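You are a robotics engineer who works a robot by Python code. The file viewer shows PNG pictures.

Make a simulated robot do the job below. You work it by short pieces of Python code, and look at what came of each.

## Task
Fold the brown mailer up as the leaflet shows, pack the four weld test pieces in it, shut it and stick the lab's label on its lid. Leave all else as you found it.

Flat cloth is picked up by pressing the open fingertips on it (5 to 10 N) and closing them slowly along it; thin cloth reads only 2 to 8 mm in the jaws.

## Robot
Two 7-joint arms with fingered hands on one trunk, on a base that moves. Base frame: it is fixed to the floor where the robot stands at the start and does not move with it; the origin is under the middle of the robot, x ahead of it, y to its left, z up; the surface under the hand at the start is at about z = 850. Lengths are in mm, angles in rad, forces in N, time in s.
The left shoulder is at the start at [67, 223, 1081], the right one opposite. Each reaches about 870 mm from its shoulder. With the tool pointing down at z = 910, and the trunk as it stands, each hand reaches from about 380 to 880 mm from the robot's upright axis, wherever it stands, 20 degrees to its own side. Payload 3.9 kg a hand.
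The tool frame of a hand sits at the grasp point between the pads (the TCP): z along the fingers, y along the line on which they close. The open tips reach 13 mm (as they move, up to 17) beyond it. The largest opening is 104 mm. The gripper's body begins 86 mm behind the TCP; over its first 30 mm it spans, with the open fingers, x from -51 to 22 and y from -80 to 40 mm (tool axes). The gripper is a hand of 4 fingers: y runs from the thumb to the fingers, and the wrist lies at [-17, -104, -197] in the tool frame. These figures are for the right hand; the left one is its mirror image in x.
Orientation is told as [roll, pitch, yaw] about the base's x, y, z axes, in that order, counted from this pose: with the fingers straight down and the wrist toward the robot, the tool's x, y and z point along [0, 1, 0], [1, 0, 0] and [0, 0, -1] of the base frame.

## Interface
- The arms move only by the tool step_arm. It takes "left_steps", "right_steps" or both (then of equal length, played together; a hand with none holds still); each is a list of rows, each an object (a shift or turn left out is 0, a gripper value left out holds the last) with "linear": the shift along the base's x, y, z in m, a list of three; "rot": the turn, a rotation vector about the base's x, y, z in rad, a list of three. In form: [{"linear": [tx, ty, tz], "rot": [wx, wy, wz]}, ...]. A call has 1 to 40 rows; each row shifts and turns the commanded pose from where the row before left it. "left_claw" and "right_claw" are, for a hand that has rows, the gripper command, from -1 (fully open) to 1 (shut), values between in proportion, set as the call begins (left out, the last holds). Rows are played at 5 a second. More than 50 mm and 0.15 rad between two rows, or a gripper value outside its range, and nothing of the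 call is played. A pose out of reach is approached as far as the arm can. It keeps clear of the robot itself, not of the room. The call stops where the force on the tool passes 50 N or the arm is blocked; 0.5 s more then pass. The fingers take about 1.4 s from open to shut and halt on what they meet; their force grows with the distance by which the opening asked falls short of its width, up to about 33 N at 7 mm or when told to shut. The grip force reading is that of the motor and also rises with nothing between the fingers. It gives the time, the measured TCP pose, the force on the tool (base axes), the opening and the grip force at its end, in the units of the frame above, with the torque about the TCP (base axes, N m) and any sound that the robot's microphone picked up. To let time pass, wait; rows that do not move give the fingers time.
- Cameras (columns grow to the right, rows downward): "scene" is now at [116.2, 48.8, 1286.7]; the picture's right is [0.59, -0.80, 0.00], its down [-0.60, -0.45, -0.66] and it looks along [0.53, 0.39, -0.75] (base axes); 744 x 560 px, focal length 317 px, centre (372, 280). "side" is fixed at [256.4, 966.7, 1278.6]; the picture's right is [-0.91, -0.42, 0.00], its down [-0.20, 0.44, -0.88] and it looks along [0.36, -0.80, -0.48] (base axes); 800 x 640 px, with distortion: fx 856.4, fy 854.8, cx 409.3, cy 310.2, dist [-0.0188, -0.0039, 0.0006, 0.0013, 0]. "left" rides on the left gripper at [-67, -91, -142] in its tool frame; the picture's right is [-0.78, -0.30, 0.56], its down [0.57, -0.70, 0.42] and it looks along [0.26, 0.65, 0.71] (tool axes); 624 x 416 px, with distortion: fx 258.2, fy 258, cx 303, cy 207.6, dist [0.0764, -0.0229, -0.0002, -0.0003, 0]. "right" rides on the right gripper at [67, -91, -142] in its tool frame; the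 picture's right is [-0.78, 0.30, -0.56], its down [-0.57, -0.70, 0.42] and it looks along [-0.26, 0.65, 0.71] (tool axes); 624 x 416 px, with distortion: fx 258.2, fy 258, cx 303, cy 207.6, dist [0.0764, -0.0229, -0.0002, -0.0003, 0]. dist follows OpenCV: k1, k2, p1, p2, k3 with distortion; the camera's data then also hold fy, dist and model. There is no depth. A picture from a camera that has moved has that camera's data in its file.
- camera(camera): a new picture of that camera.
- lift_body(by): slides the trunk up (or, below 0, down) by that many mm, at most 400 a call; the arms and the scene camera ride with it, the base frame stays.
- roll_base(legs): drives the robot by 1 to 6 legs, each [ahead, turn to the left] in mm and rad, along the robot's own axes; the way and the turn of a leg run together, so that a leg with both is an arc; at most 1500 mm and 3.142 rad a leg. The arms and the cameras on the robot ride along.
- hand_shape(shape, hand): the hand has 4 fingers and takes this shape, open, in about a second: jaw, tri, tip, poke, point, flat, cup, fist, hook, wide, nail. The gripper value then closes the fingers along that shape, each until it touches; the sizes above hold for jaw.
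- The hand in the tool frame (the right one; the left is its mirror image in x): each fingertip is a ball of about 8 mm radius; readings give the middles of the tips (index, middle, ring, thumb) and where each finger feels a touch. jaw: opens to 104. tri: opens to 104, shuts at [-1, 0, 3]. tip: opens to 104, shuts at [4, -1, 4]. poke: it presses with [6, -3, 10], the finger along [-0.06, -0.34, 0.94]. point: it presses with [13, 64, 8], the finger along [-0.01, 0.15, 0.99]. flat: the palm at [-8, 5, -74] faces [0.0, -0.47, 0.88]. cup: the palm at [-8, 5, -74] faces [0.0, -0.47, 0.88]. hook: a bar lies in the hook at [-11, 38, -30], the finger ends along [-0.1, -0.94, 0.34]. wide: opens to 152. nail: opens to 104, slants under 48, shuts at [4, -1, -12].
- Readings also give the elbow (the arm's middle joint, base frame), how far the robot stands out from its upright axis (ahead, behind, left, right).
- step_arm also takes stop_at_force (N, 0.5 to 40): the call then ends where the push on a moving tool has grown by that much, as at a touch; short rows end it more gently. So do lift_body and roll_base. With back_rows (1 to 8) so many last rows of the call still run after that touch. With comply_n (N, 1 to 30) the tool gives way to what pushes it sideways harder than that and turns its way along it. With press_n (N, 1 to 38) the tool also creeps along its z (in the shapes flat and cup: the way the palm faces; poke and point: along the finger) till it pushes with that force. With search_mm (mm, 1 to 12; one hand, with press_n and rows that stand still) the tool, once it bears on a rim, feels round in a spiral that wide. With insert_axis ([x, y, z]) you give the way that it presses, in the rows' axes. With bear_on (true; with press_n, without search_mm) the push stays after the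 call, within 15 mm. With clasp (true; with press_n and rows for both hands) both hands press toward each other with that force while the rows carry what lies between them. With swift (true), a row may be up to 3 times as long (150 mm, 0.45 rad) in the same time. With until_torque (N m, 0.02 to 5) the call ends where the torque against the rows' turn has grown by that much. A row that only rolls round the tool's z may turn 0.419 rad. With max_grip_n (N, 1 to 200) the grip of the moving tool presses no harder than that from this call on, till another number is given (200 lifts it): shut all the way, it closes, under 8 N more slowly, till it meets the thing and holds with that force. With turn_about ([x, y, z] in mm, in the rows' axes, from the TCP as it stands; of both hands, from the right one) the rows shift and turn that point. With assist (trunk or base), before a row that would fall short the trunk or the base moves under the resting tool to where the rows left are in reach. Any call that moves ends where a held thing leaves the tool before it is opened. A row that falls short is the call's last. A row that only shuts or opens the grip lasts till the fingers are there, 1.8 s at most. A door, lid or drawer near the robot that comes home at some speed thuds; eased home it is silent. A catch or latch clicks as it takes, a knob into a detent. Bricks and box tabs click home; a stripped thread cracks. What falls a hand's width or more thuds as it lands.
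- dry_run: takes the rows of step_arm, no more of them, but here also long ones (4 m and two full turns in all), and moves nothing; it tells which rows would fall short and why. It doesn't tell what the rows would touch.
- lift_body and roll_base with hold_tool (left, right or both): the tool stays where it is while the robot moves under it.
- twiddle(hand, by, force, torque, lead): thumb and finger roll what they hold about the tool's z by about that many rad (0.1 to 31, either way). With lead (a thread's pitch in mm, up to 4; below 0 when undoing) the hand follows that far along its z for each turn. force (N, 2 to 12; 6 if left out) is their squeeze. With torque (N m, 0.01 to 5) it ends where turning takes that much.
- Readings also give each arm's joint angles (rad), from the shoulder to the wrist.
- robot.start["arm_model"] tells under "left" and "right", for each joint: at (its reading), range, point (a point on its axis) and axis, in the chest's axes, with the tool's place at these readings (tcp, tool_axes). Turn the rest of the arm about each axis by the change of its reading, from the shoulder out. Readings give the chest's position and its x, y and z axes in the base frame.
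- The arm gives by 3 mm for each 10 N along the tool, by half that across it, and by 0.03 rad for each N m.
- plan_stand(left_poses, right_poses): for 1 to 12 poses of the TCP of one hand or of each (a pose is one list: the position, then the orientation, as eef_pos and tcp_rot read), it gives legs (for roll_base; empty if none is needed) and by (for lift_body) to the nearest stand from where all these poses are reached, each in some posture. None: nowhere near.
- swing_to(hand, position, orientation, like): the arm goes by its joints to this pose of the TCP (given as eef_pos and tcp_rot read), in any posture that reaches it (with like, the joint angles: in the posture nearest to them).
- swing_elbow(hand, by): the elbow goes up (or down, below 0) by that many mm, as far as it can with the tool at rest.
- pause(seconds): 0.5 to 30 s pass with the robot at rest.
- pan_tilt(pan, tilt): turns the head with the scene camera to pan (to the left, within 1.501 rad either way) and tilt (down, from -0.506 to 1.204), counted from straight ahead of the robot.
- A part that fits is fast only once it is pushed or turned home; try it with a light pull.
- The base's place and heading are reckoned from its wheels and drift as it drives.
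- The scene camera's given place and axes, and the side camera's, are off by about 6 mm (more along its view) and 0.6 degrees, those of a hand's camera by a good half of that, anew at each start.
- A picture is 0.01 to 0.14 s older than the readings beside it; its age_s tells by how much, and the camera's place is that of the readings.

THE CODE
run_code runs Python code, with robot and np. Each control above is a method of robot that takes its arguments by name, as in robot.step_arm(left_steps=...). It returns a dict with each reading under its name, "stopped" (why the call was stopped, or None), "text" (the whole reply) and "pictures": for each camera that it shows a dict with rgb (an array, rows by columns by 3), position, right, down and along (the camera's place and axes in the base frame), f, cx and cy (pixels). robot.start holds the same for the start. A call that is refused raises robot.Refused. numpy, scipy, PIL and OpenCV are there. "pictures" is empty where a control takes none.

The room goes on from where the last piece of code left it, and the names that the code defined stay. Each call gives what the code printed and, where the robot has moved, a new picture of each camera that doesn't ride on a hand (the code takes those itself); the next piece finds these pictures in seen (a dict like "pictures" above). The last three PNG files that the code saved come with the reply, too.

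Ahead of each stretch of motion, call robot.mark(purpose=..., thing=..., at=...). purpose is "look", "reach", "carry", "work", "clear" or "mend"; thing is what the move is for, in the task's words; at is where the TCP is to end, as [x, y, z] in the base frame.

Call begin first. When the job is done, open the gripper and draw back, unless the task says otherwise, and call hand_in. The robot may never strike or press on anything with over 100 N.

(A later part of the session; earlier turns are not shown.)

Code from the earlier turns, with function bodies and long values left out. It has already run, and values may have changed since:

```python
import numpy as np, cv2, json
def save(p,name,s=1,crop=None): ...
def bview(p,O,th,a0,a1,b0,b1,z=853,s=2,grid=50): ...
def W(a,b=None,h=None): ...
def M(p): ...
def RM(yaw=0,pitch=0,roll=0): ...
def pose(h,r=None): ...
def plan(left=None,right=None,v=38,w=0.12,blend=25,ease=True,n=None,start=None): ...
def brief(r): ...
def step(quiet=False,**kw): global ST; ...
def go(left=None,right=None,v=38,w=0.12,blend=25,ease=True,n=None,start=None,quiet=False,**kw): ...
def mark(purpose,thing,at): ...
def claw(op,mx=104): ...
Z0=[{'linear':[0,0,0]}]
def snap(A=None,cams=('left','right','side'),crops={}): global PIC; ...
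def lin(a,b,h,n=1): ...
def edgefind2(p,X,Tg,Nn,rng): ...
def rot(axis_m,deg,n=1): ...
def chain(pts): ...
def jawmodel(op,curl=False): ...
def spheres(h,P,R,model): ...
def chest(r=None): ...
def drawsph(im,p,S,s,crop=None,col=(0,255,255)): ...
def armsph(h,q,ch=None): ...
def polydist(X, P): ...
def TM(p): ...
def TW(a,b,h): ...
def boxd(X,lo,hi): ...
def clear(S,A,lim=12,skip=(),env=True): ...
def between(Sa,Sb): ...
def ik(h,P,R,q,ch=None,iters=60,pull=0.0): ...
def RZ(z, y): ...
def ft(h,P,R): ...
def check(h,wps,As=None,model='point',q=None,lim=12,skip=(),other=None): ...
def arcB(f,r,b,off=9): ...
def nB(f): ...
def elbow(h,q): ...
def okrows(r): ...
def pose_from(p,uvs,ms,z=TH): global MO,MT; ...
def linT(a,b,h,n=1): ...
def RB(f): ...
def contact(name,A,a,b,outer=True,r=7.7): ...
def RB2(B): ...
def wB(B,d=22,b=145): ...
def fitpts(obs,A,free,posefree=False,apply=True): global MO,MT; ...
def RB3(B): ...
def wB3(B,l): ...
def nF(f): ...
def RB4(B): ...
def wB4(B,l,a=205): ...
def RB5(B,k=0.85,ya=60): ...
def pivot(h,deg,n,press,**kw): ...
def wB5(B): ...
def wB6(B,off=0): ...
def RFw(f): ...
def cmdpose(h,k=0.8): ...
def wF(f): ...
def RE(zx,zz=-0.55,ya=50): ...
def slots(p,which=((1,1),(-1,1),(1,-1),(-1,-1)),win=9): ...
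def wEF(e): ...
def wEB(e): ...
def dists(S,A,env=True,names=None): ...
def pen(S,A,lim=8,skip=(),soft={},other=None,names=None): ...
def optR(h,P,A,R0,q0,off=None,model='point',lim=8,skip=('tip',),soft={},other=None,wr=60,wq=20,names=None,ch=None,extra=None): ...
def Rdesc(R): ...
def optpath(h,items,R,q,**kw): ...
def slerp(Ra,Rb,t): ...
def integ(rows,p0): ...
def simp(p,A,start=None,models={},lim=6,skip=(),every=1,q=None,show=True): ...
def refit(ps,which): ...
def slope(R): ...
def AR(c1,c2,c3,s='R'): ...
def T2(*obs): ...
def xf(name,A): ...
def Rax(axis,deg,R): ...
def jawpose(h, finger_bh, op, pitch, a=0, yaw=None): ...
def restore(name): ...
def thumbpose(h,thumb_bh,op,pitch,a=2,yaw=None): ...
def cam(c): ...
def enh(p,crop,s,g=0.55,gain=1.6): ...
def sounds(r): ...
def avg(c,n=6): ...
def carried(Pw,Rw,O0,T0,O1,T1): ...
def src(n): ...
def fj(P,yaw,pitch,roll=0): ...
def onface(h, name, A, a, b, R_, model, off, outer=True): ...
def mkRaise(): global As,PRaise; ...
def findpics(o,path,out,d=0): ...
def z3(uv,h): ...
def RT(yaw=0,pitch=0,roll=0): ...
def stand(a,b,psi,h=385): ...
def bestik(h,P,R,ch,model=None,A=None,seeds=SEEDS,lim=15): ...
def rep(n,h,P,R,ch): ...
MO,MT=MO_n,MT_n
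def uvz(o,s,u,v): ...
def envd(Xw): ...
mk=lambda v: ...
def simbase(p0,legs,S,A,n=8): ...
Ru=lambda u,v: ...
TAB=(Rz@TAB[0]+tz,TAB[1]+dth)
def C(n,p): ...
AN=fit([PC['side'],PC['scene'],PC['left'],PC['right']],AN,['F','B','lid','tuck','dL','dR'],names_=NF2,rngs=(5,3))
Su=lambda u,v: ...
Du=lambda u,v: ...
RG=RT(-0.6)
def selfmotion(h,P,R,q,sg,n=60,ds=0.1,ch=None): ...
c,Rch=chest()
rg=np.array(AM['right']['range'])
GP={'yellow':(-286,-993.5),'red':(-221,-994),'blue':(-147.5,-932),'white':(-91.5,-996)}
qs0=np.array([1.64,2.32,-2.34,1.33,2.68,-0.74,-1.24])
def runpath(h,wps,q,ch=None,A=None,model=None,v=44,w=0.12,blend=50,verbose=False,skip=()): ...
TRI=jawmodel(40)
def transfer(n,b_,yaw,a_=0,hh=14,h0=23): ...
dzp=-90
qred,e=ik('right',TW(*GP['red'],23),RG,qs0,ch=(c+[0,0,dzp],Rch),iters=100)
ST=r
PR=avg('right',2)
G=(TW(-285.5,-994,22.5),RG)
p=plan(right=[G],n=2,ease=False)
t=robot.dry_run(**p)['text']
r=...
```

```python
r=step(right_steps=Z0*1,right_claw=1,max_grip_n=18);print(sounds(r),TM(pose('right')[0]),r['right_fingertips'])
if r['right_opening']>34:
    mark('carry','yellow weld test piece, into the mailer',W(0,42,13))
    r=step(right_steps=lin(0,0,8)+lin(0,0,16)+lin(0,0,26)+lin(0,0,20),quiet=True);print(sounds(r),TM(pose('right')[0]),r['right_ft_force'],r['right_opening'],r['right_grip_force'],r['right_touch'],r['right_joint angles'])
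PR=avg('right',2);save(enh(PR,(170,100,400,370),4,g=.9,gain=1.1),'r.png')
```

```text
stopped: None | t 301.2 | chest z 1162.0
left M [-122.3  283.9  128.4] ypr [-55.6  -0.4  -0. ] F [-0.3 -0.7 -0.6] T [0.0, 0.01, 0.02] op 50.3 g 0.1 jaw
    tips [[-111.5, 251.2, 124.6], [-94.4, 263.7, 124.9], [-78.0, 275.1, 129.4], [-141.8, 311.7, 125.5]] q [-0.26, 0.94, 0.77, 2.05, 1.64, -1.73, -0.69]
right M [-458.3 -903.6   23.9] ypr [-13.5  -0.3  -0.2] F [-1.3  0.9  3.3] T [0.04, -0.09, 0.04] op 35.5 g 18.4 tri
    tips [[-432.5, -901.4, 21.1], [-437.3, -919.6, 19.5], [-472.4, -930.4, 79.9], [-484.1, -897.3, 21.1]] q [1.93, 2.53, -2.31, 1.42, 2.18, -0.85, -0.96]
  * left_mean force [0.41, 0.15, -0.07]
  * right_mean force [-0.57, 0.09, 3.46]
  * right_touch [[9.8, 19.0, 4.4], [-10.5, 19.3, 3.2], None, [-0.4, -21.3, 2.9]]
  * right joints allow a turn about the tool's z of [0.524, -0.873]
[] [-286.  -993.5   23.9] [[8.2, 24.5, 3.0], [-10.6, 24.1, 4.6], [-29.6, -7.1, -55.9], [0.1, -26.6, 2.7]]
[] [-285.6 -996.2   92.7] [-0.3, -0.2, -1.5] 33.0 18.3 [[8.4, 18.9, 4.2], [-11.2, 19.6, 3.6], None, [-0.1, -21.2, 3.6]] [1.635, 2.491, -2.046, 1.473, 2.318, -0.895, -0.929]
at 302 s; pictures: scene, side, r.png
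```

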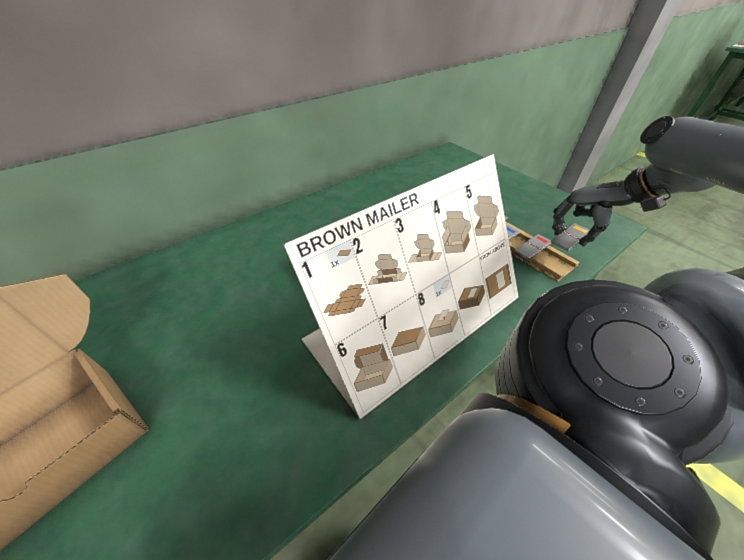

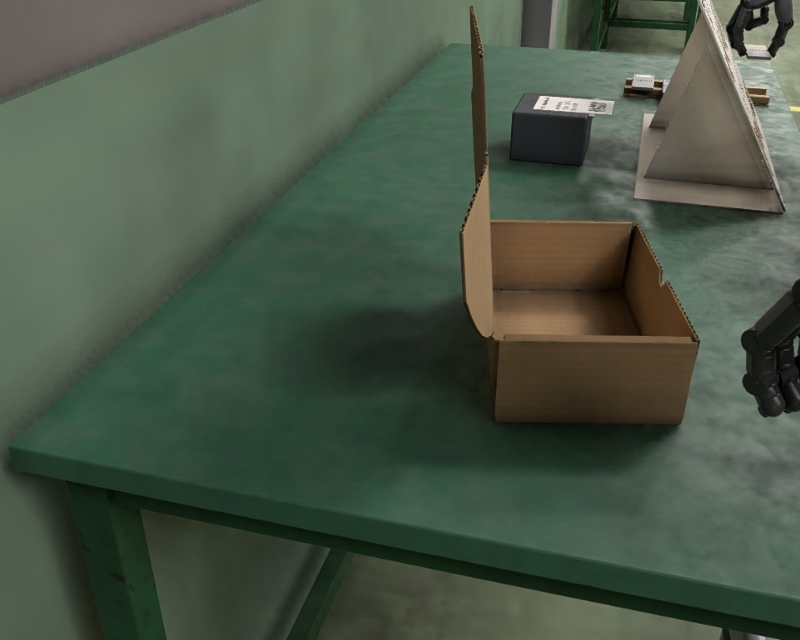

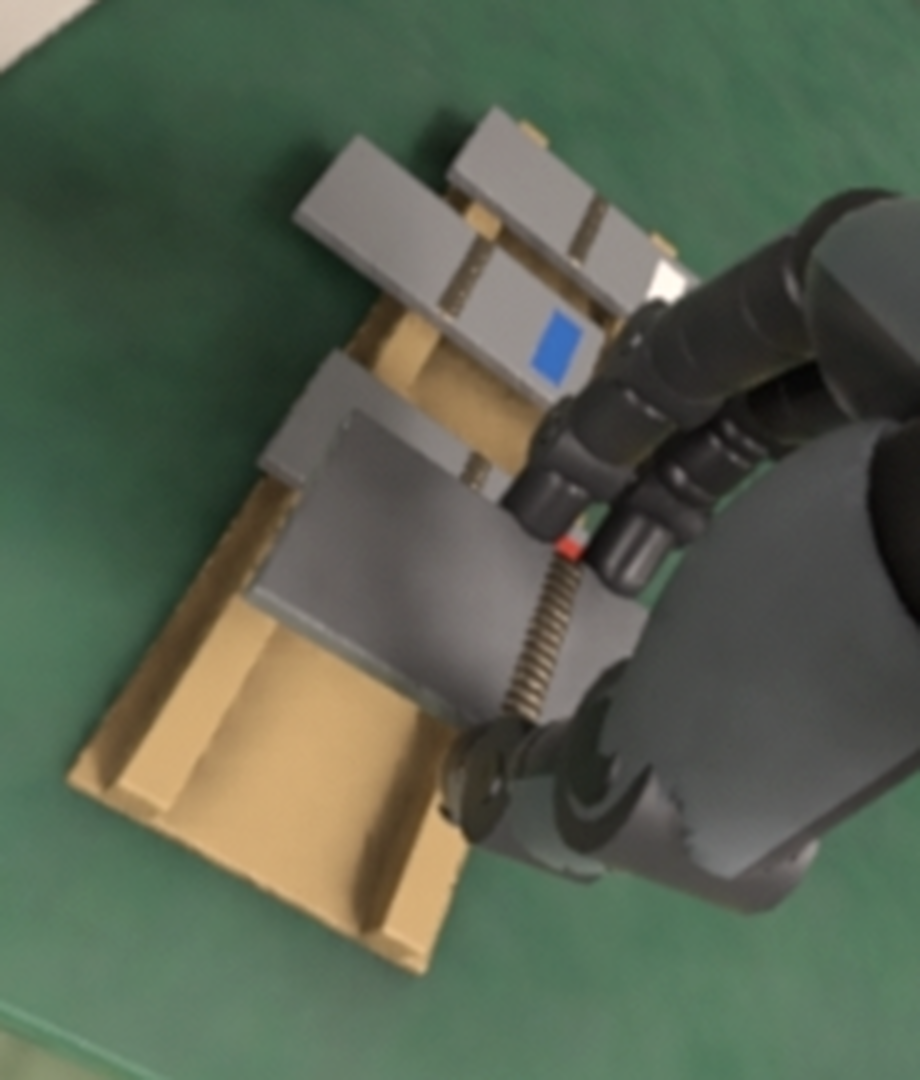

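```python
PB_=42
def tobox(P0,b_=PB_,a_=2,hh=100):
    ga=TM(P0[0])[0]
    return [P0,(TW(max(ga+90,-150),-970,270),RT(5)),(TW(-60,-760,320),RT(14)),(TW(-55,-440,320),RT(24)),(W(a_-14,b_-70,195),RM(3)),(W(a_,b_,hh),RM(0))]
T=tobox(pose('right'))
o=runpath('right',T+[(W(2,PB_,13),RM(0))],ST['right_joint angles'],None,AN,TRI,verbose=True);print(o)
p=plan(right=T[1:],v=44,w=0.12,blend=50);print(len(p['right_steps']),robot.dry_run(**p)['text'][:100])
```

```text
0 [-274. -994.  108.] [1.62, 2.47, -2.0, 1.48, 2.31, -0.92, -0.89] 1 []
2 [-225. -984.  172.] [1.58, 2.4, -1.81, 1.45, 2.26, -1.02, -0.77] 0 []
4 [-172. -973.  241.] [1.58, 2.27, -1.63, 1.35, 2.21, -1.16, -0.66] 0 [('index', 'leaflet', 97)]
6 [-127. -916.  283.] [1.58, 2.23, -1.49, 1.48, 2.13, -1.21, -0.49] 0 [('index', 'leaflet', 54), ('thumb', 'leaflet', 63)]
8 [ -93. -837.  302.] [1.58, 2.23, -1.4, 1.68, 2.07, -1.19, -0.3] 0 [('thumb', 'leaflet', 31), ('index', 'leaflet', 68)]
10 [ -64. -756.  317.] [1.59, 2.17, -1.32, 1.84, 2.02, -1.18, -0.12] 0 [('thumb', 'leaflet', 59)]
12 [ -59. -669.  320.] [1.6, 2.15, -1.27, 2.04, 1.97, -1.15, 0.09] 0 [('thumb', 'leaflet', 65)]
14 [ -57. -581.  320.] [1.62, 2.06, -1.21, 2.2, 1.9, -1.14, 0.3] 0 [('thumb', 'leaflet', 66)]
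16 [ -56. -493.  320.] [1.64, 1.9, -1.16, 2.28, 1.81, -1.15, 0.53] 0 [('thumb', 'leaflet', 67)]
18 [ -55. -406.  309.] [1.66, 1.68, -1.16, 2.33, 1.65, -1.18, 0.79] 0 [('thumb', 'leaflet', 61)]
20 [ -53. -323.  283.] [1.68, 1.41, -1.21, 2.32, 1.45, -1.24, 1.08] 0 [('thumb', 'leaflet', 94)]
22 [ -52. -239.  257.] [1.71, 1.11, -1.29, 2.22, 1.3, -1.3, 1.3] 0 []
24 [ -51. -155.  231.] [1.75, 0.81, -1.37, 2.05, 1.2, -1.34, 1.45] 0 [('index', 'tuck', 88), ('middle', 'tuck', 93)]
26 [-50. -72. 204.] [1.79, 0.52, -1.42, 1.8, 1.16, -1.34, 1.53] 0 [('middle', 'tuck', 63), ('middle', 'lid', 64)]
28 [-50.  -5. 149.] [1.78, 0.25, -1.5, 1.54, 1.1, -1.3, 1.6] 0 [('index', 'lid', 45), ('middle', 'lid', 45)]
30 [-51.  30.  70.] [1.7, 0.05, -1.61, 1.32, 1.02, -1.21, 1.66] 0 [('index', 'lid', 32), ('middle', 'lid', 32)]
32 [-51.  32.  13.] [1.62, -0.02, -1.7, 1.24, 0.96, -1.14, 1.7] 1 [('thumb', 'F', 27), ('index', 'B', 28)]
(array([ 1.6, -0. , -1.7,  1.2,  1. , -1.1,  1.7]), 0.7767304154711321, np.float64(0.09164811477143164), (27, ('thumb', 'F'), 32), 33, np.float64(0.15049182200046618))
31 every row is in reach
right fingertips at the last pose, as now bent (base frame): [[405.0, 336.0, 9
at 302 s; pictures: scene, side
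```

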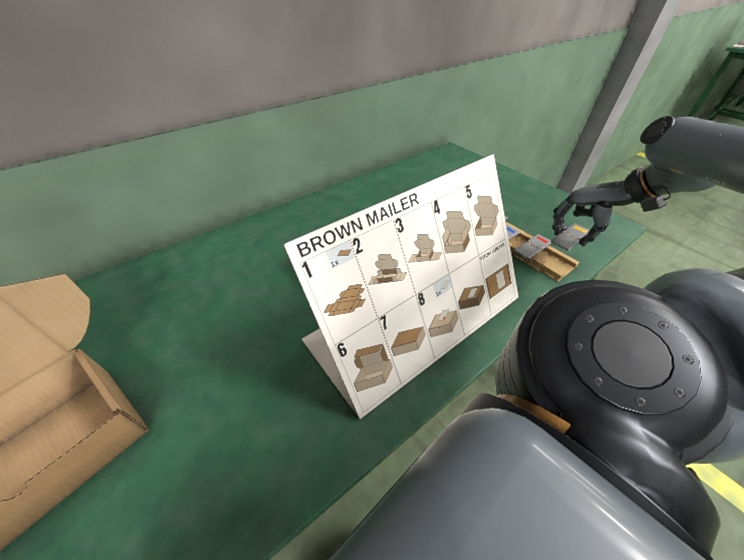

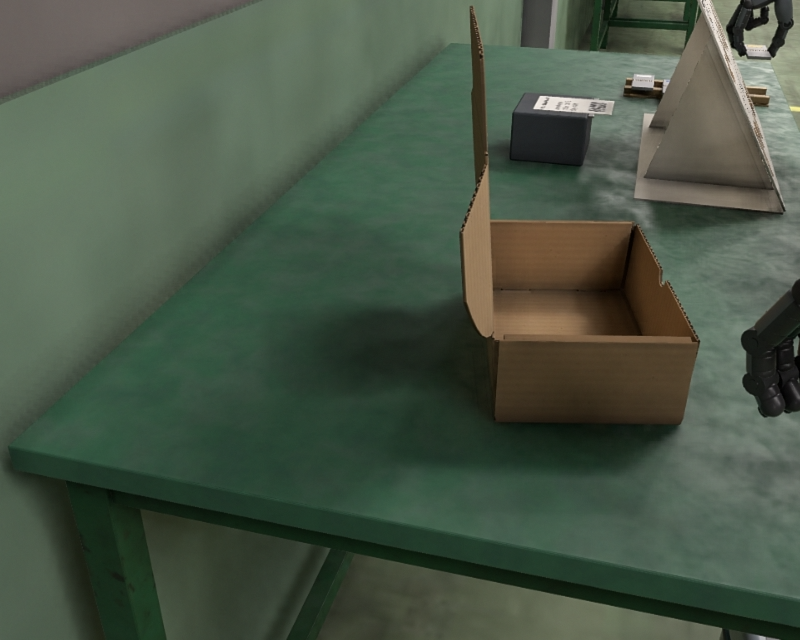

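```python
def withplate(x0=0):
    d=dict(TRI);d['plate']=np.array([[x0+x,y,3.5,3] for x in np.linspace(-48,48,9) for y in(-18,0,18)],float);return d
def tobox(P0,b_=PB_,a_=2,hh=100):
    ga=TM(P0[0])[0]
    return [P0,(TW(min(max(ga+90,-150),-70),-1000,305),RT(5)),(TW(-55,-780,325),RT(14)),(TW(-55,-440,320),RT(24)),(W(a_-14,b_-70,195),RM(3)),(W(a_,b_,hh),RM(0))]
T=tobox(pose('right'))
o=runpath('right',T,ST['right_joint angles'],None,{**AN},withplate(),skip=(('index','lid'),('middle','lid')));print(o)
p=plan(right=T[1:],v=44,w=0.12,blend=50);t=robot.dry_run(**p)['text'];print(len(p['right_steps']),t[:100])
if t.startswith('every') and o[3][0]>30:
    r=step(**p);print(sounds(r),r['right_ft_force'],TM(r['right_elbow']))
    print(runpath('right',[pose('right'),(W(2,PB_,13),RM(0))],ST['right_joint angles'],None,None,None,v=20))
    snap(AN,('right','left'))
```

```text
(array([ 1.8,  0.1, -1.6,  1.3,  1.1, -1.2,  1.6]), 0.5719858770768937, np.float64(0.09392009646704524), (25, ('plate', 'sL'), 32), 33, np.float64(0.1584330352253891))
33 every row is in reach
right fingertips at the last pose, as now bent (base frame): [[405.0, 336.0, 9
at 302 s; pictures: scene, side
```

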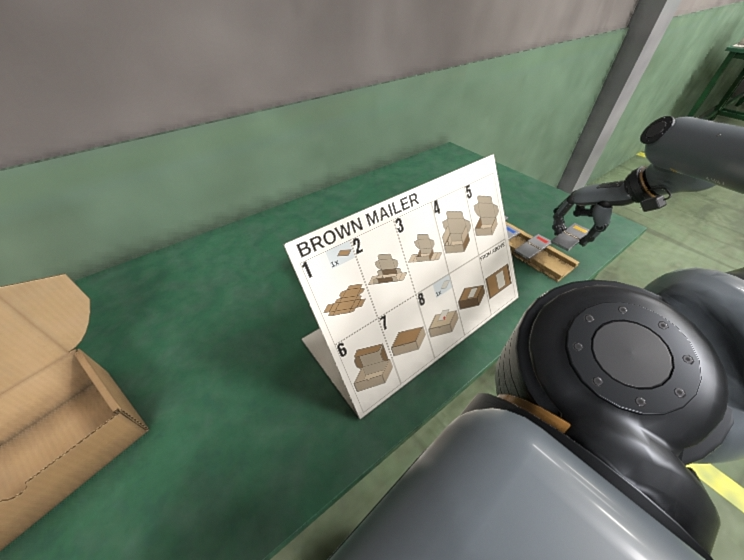

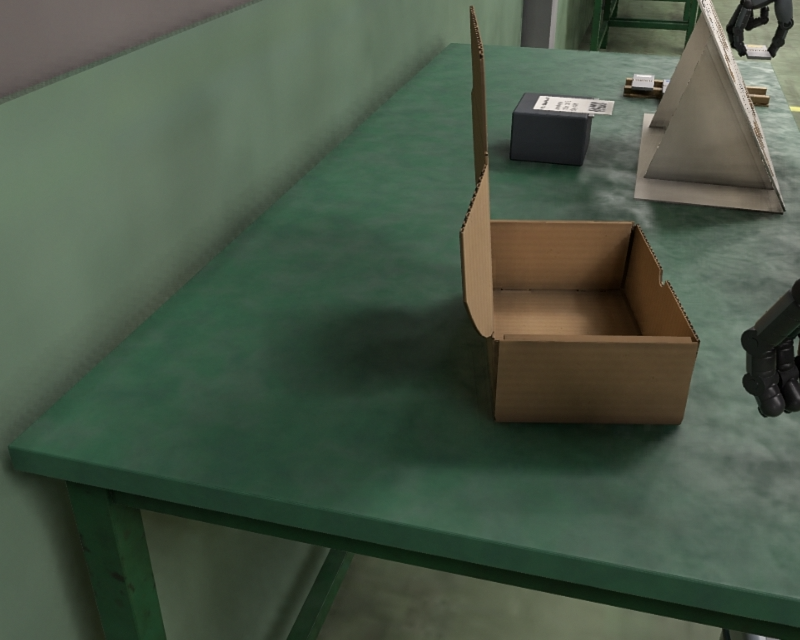

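```python
print(runpath('right',T,ST['right_joint angles'],None,None,withplate())[3])
r=step(**p);print(sounds(r),r['right_ft_force'],TM(r['right_elbow']))
print(runpath('right',[pose('right'),(W(2,PB_,13),RM(0))],ST['right_joint angles'],None,None,None,v=20))
snap(AN,('right','left'))
```

```text
(47, ('plate', 'leaflet'), 8)
stopped: None | t 309.6 | chest z 1159.6
left M [-121.8  283.3  128.4] ypr [-55.6  -0.3  -0. ] F [-0.3 -0.3  0. ] T [-0.04, -0.01, 0.01] op 50.3 g 0.0 jaw
    tips [[-111.0, 250.6, 124.5], [-93.9, 263.1, 124.8], [-77.5, 274.5, 129.3], [-141.3, 311.1, 125.6]] q [-0.26, 0.94, 0.77, 2.05, 1.64, -1.73, -0.69]
right M [ 0.4 45.1 99.2] ypr [ 0.2 -0.1  0. ] F [ 0.4  0.5 -1.4] T [0.03, 0.01, -0.02] op 32.7 g 18.1 tri
    tips [[22.7, 54.0, 95.1], [24.6, 34.6, 94.7], [-4.2, 15.3, 163.1], [-26.2, 45.1, 96.5]] q [1.75, 0.07, -1.57, 1.34, 1.07, -1.24, 1.64]
  * right_touch [[9.2, 18.0, 4.9], [-11.3, 19.2, 4.4], None, [-0.1, -20.5, 3.4]]
  * right joints allow a turn about the tool's z of [0.349, -1.745]
[] [0.2, 0.6, -1.4] [-201.1 -352.1  353.5]
(array([ 1.6, -0. , -1.7,  1.3,  1. , -1.1,  1.7]), 0.6659697349171994, np.float64(0.388277620115105), (61, ('upper', 'leaflet'), 4), 6, np.float64(0.028806699270638614))
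at 310 s; pictures: scene, side, right.png, left.png
```

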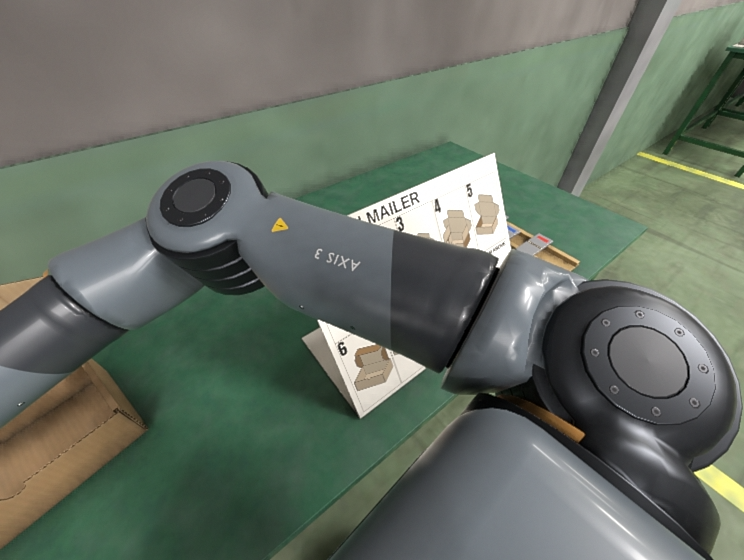

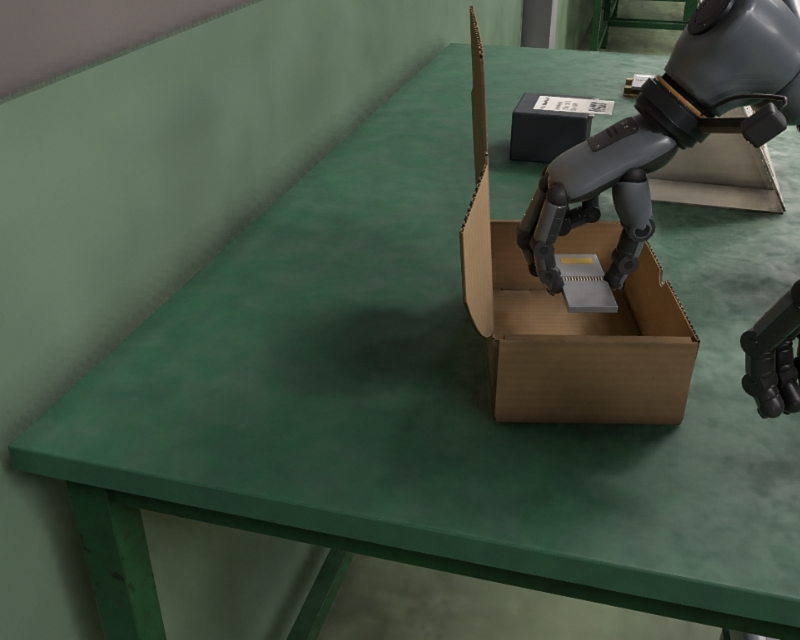

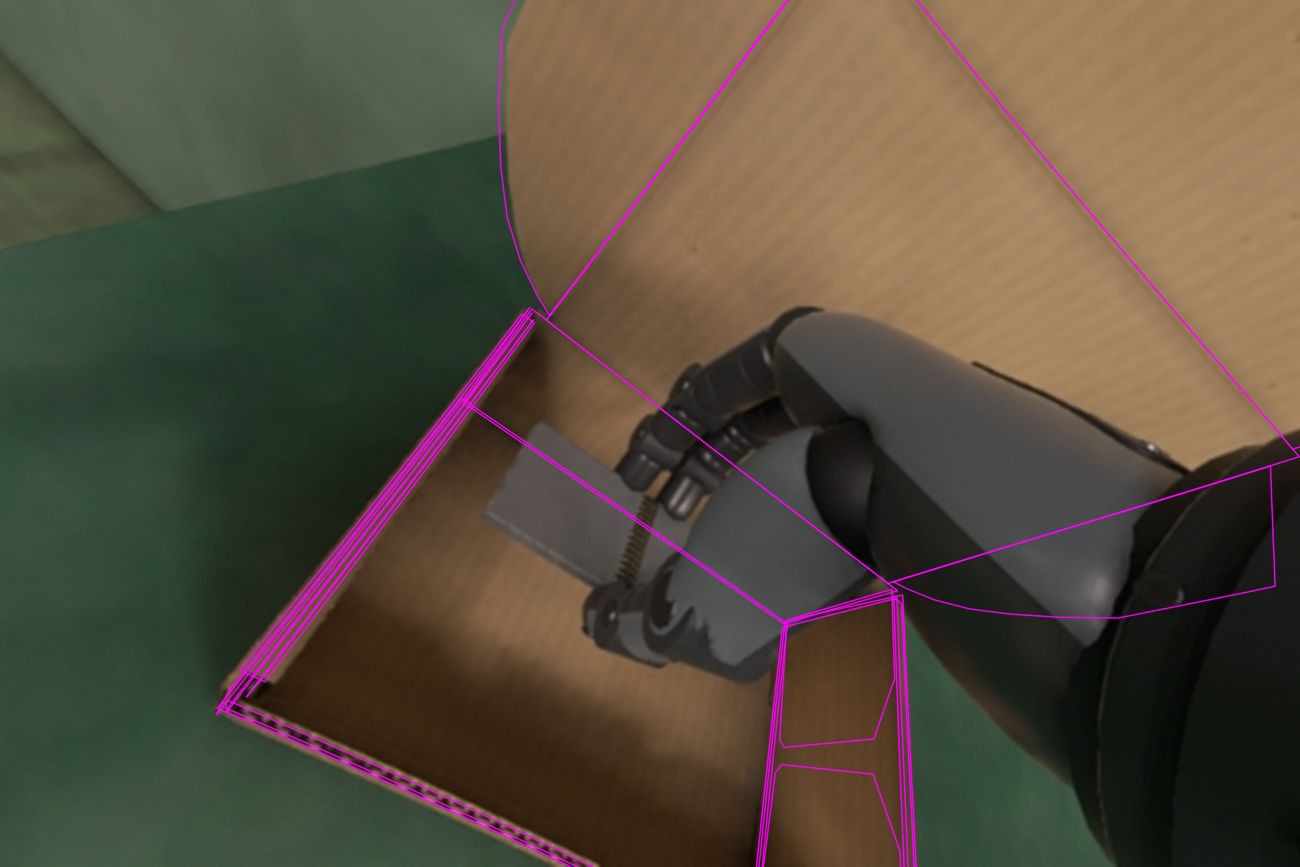

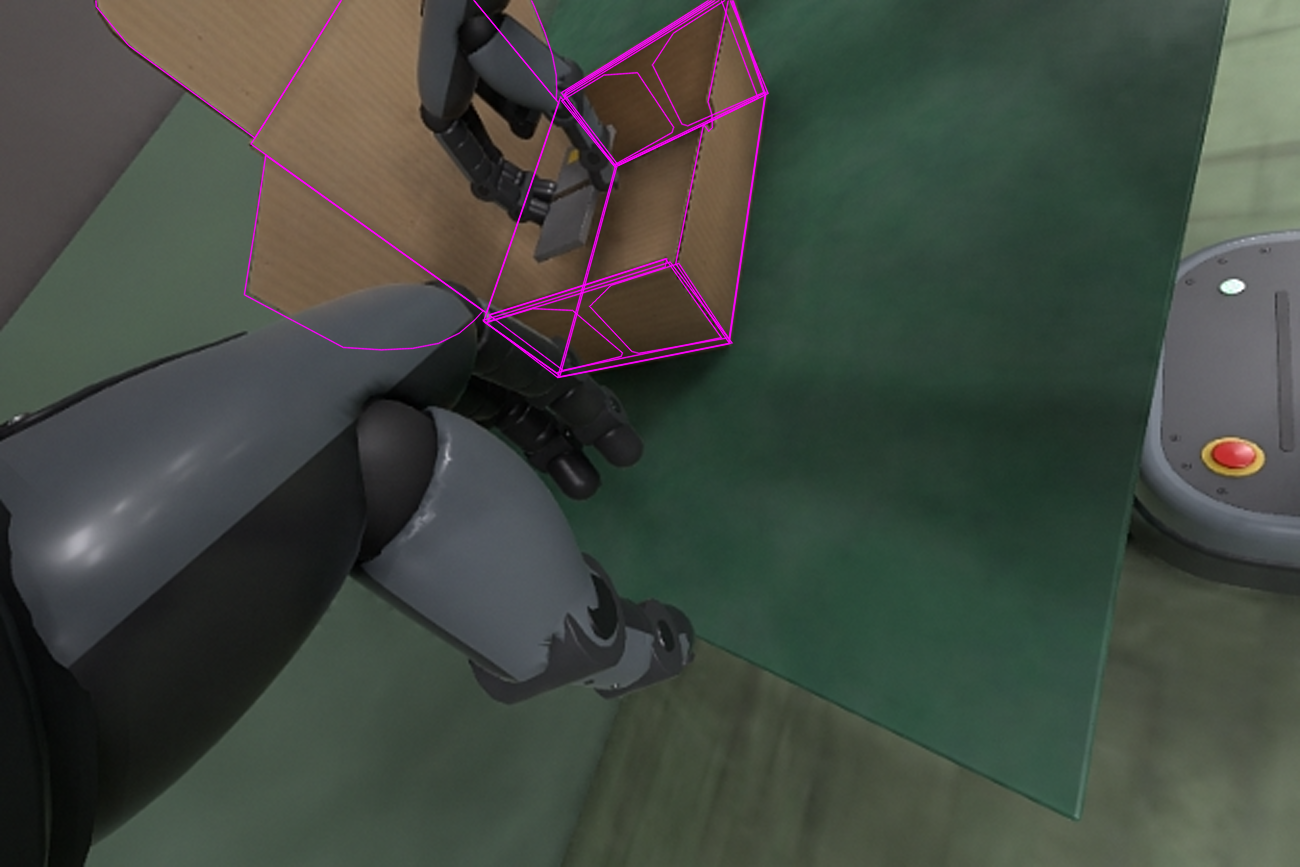

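```python
def place(n,hh,b_=PB_,a_=2):
    tg=(W(a_,b_,hh),RM(0));mark('carry',n+' weld test piece, into the mailer',tg[0])
    r=go(right=[(W(a_,b_,hh+25),RM(0)),tg],v=22,blend=10,quiet=True);print('down',M(pose('right')[0]),r['right_ft_force'],r['right_touch'],sounds(r))
    return r
def letgo(n):
    mark('clear',n+' weld test piece',pose('right')[0])
    r=step(right_steps=Z0*1,right_claw=claw(48),quiet=True);print('open',r['right_opening'],r['right_ft_force'],r.get('right_touch'),sounds(r));return r
def torack(n,P0,hh=80):
    ga,gb=GP[n];a_,b_,_=M(P0[0])
    return [P0,(W(a_-2,b_,105),RM(0)),(W(-14,b_-70,195),RM(3)),(TW(-55,-440,320),RT(24)),(TW(-55,-780,322),RT(14)),(TW(min(max(ga+90,-150),-70),-990,295),RT(5)),(TW(ga,gb,hh+40),RG),(TW(ga,gb,hh),RG)]
r=place('yellow',15.3);r=letgo('yellow')
save(enh(cam('right'),(150,100,420,360),4,g=.8,gain=1.3),'r.png')
GP['red']=(-223,-994)
T=torack('red',pose('right'));o=runpath('right',T,ST['right_joint angles'],None,None,jawmodel(48));print(o)
p=plan(right=T[1:],v=46,w=0.12,blend=40);t=robot.dry_run(**p)['text'];print(len(p['right_steps']),t[:100])
```

```text
down [ 3.9 40.8 16.2] [-0.1, -1.5, 0.9] [[8.4, 19.0, 3.7], [-11.7, 18.5, 4.3], None, [0.8, -21.9, 4.6]] []
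open 51.9 [-1.4, 0.3, 1.8] [[14.1, 35.3, 13.5], [-12.0, 31.3, 12.9], None, [3.9, -40.3, 12.1]] []
(array([ 1.5,  2.3, -2.1,  1.4,  2.5, -0.8, -0.9]), 0.6953865656731464, np.float64(0.17993420279652161), (44, ('thumb', 'leaflet'), 24), 34, np.float64(0.15556056567654009))
32 every row is in reach
right fingertips at the last pose, as now bent (base frame): [[454.0, -707.0,
at 313 s; pictures: scene, side, r.png
```

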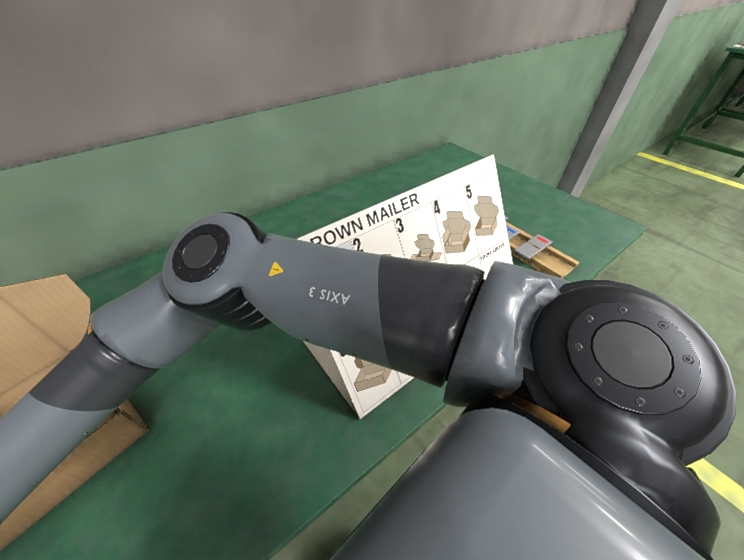

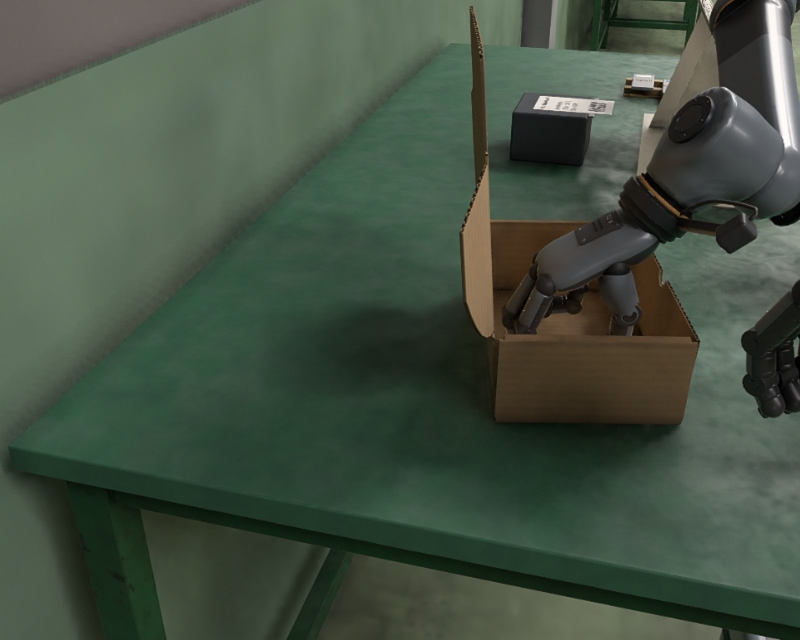

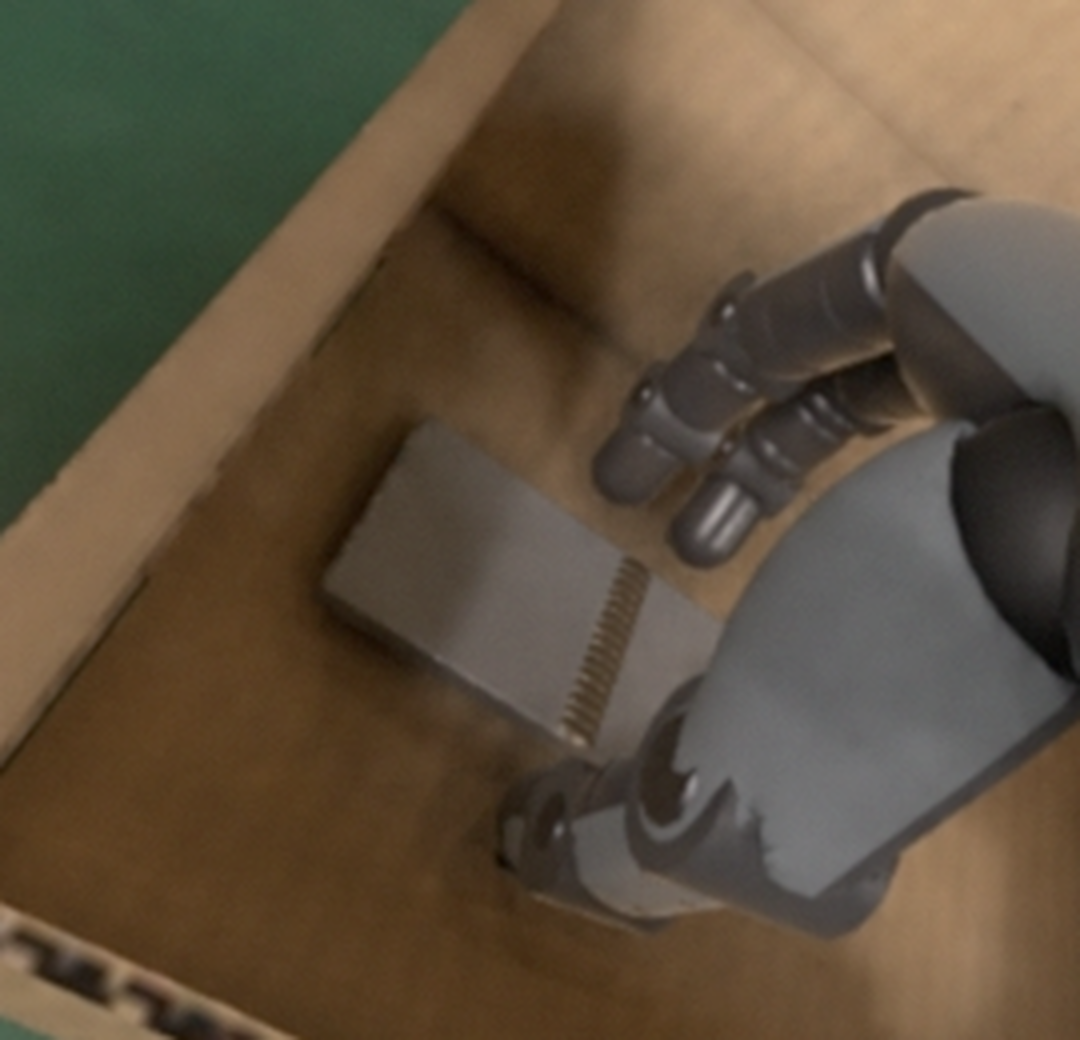

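```python
PY=avg('right',2);save(bview(PY,MO,MT,-50,50,-20,115,z=MO[2]+7.5,s=5,grid=10),'y.png')
mark('reach','red weld test piece',T[-1][0])
r=step(right_claw=claw(48),**p);print(sounds(r),TM(pose('right')[0]),r['right_fingertips'])
PR=avg('right',3)
save(bview(PR,TAB[0],TAB[1],-280,-60,-1065,-895,z=849.7+22,s=5,grid=10),'b.png')
```

```text
stopped: stopped in row 2 (right hand): the held thing left the tool; the commanded pose is now the measured one | t 313.6 | chest z 1162.8
left M [-120.   284.3  128.2] ypr [-55.6  -0.3  -0. ] F [-0.2  0.1 -0.4] T [-0.02, -0.02, -0.02] op 50.3 g 0.1 jaw
    tips [[-109.3, 251.6, 124.3], [-92.1, 264.1, 124.6], [-75.7, 275.5, 129.1], [-139.6, 312.1, 125.4]] q [-0.27, 0.94, 0.77, 2.05, 1.64, -1.72, -0.69]
right M [ 5.2 39.9 27.3] ypr [-0.3  0.   0. ] F [-0.8 -0.7 -0.8] T [-0.01, -0.02, 0.01] op 46.1 g 0.0 tri
    tips [[38.0, 49.3, 23.9], [36.7, 29.3, 23.4], [-2.2, 10.3, 82.0], [-27.2, 40.1, 24.2]] q [1.64, 0.0, -1.67, 1.26, 0.97, -1.17, 1.69]
  * right joints allow a turn about the tool's z of [0.349, -1.745]
  * stopped in row 2 (right hand) the held thing left the tool; the commanded pose is now the measured one
['stopped in row 2 (right hand): the held thing left the tool; the commanded pose is now the measured one'] [-47.7  30.4  27.3] [[9.6, 32.7, 3.4], [-10.5, 31.5, 3.9], [-29.7, -7.3, -54.7], [0.0, -32.4, 3.1]]
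at 314 s; pictures: scene, side, y.png, b.png
```

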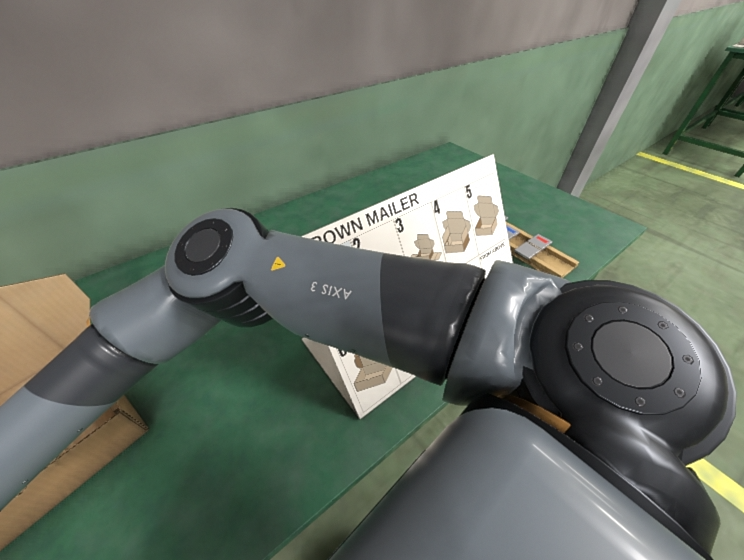

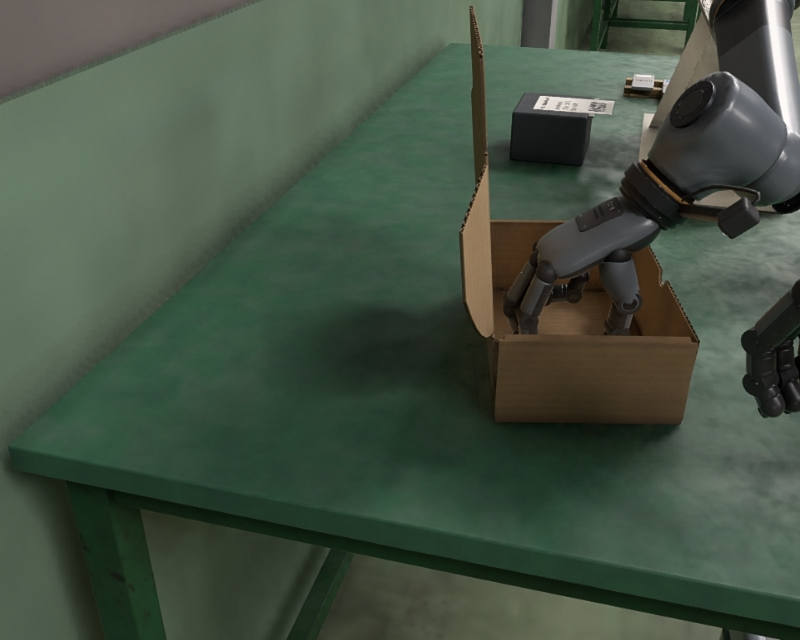

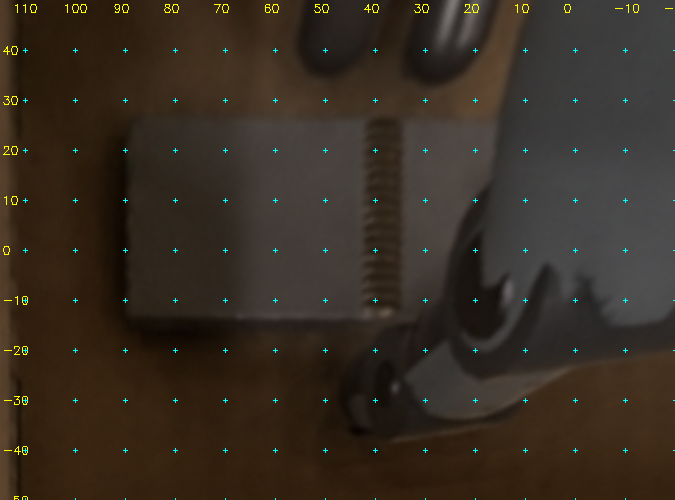

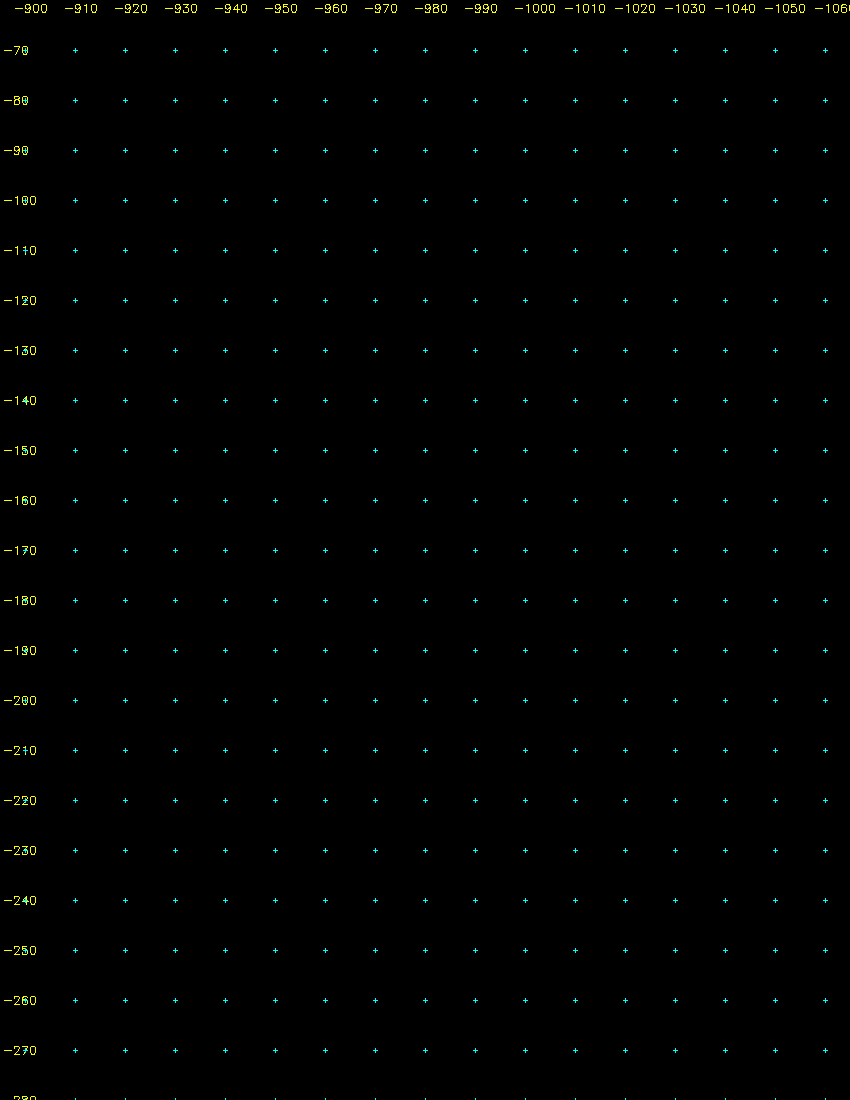

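```python
T=torack('red',pose('right'));o=runpath('right',T,ST['right_joint angles'],None,None,jawmodel(48));print(o[1:])
p=plan(right=T[1:],v=46,w=0.12,blend=40);t=robot.dry_run(**p)['text'];print(len(p['right_steps']),t[:30])
if t.startswith('every') and o[3][0]>30:
    r=step(**p);print(sounds(r),TM(pose('right')[0]),r['right_fingertips'])
    PR=avg('right',3)
    save(bview(PR,TAB[0],TAB[1],-280,-60,-1065,-895,z=849.7+22,s=5,grid=10),'b.png')
```

```text
(0.8084457636395131, np.float64(0.1781884309139885), (44, ('thumb', 'leaflet'), 23), 33, np.float64(0.15565738380615501))
32 every row is in reach
right fi
stopped: None | t 320.5 | chest z 1164.8
left M [-121.1  283.2  129.4] ypr [-55.6  -0.3  -0. ] F [-1.2 -0.7 -0.3] T [-0.02, 0.02, 0.03] op 50.3 g 0.1 jaw
    tips [[-110.4, 250.6, 125.5], [-93.3, 263.1, 125.8], [-76.8, 274.5, 130.3], [-140.7, 311.0, 126.6]] q [-0.27, 0.93, 0.76, 2.05, 1.64, -1.72, -0.7]
right M [-396.4 -914.5   79.7] ypr [-13.5   0.1   0.3] F [-0.2  0.1  0.3] T [0.0, -0.02, 0.0] op 46.9 g 0.0 tri
    tips [[-362.4, -912.8, 76.3], [-368.2, -932.0, 75.7], [-410.4, -942.0, 134.3], [-427.9, -906.9, 76.7]] q [1.56, 2.28, -2.08, 1.39, 2.47, -0.79, -0.94]
  * right joints allow a turn about the tool's z of [0.349, -0.524]
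[] [-223.3 -990.1   79.7] [[9.6, 32.7, 3.4], [-10.5, 31.5, 3.9], [-29.7, -7.3, -54.7], [0.0, -32.4, 3.1]]
at 320 s; pictures: scene, side, b.png
```

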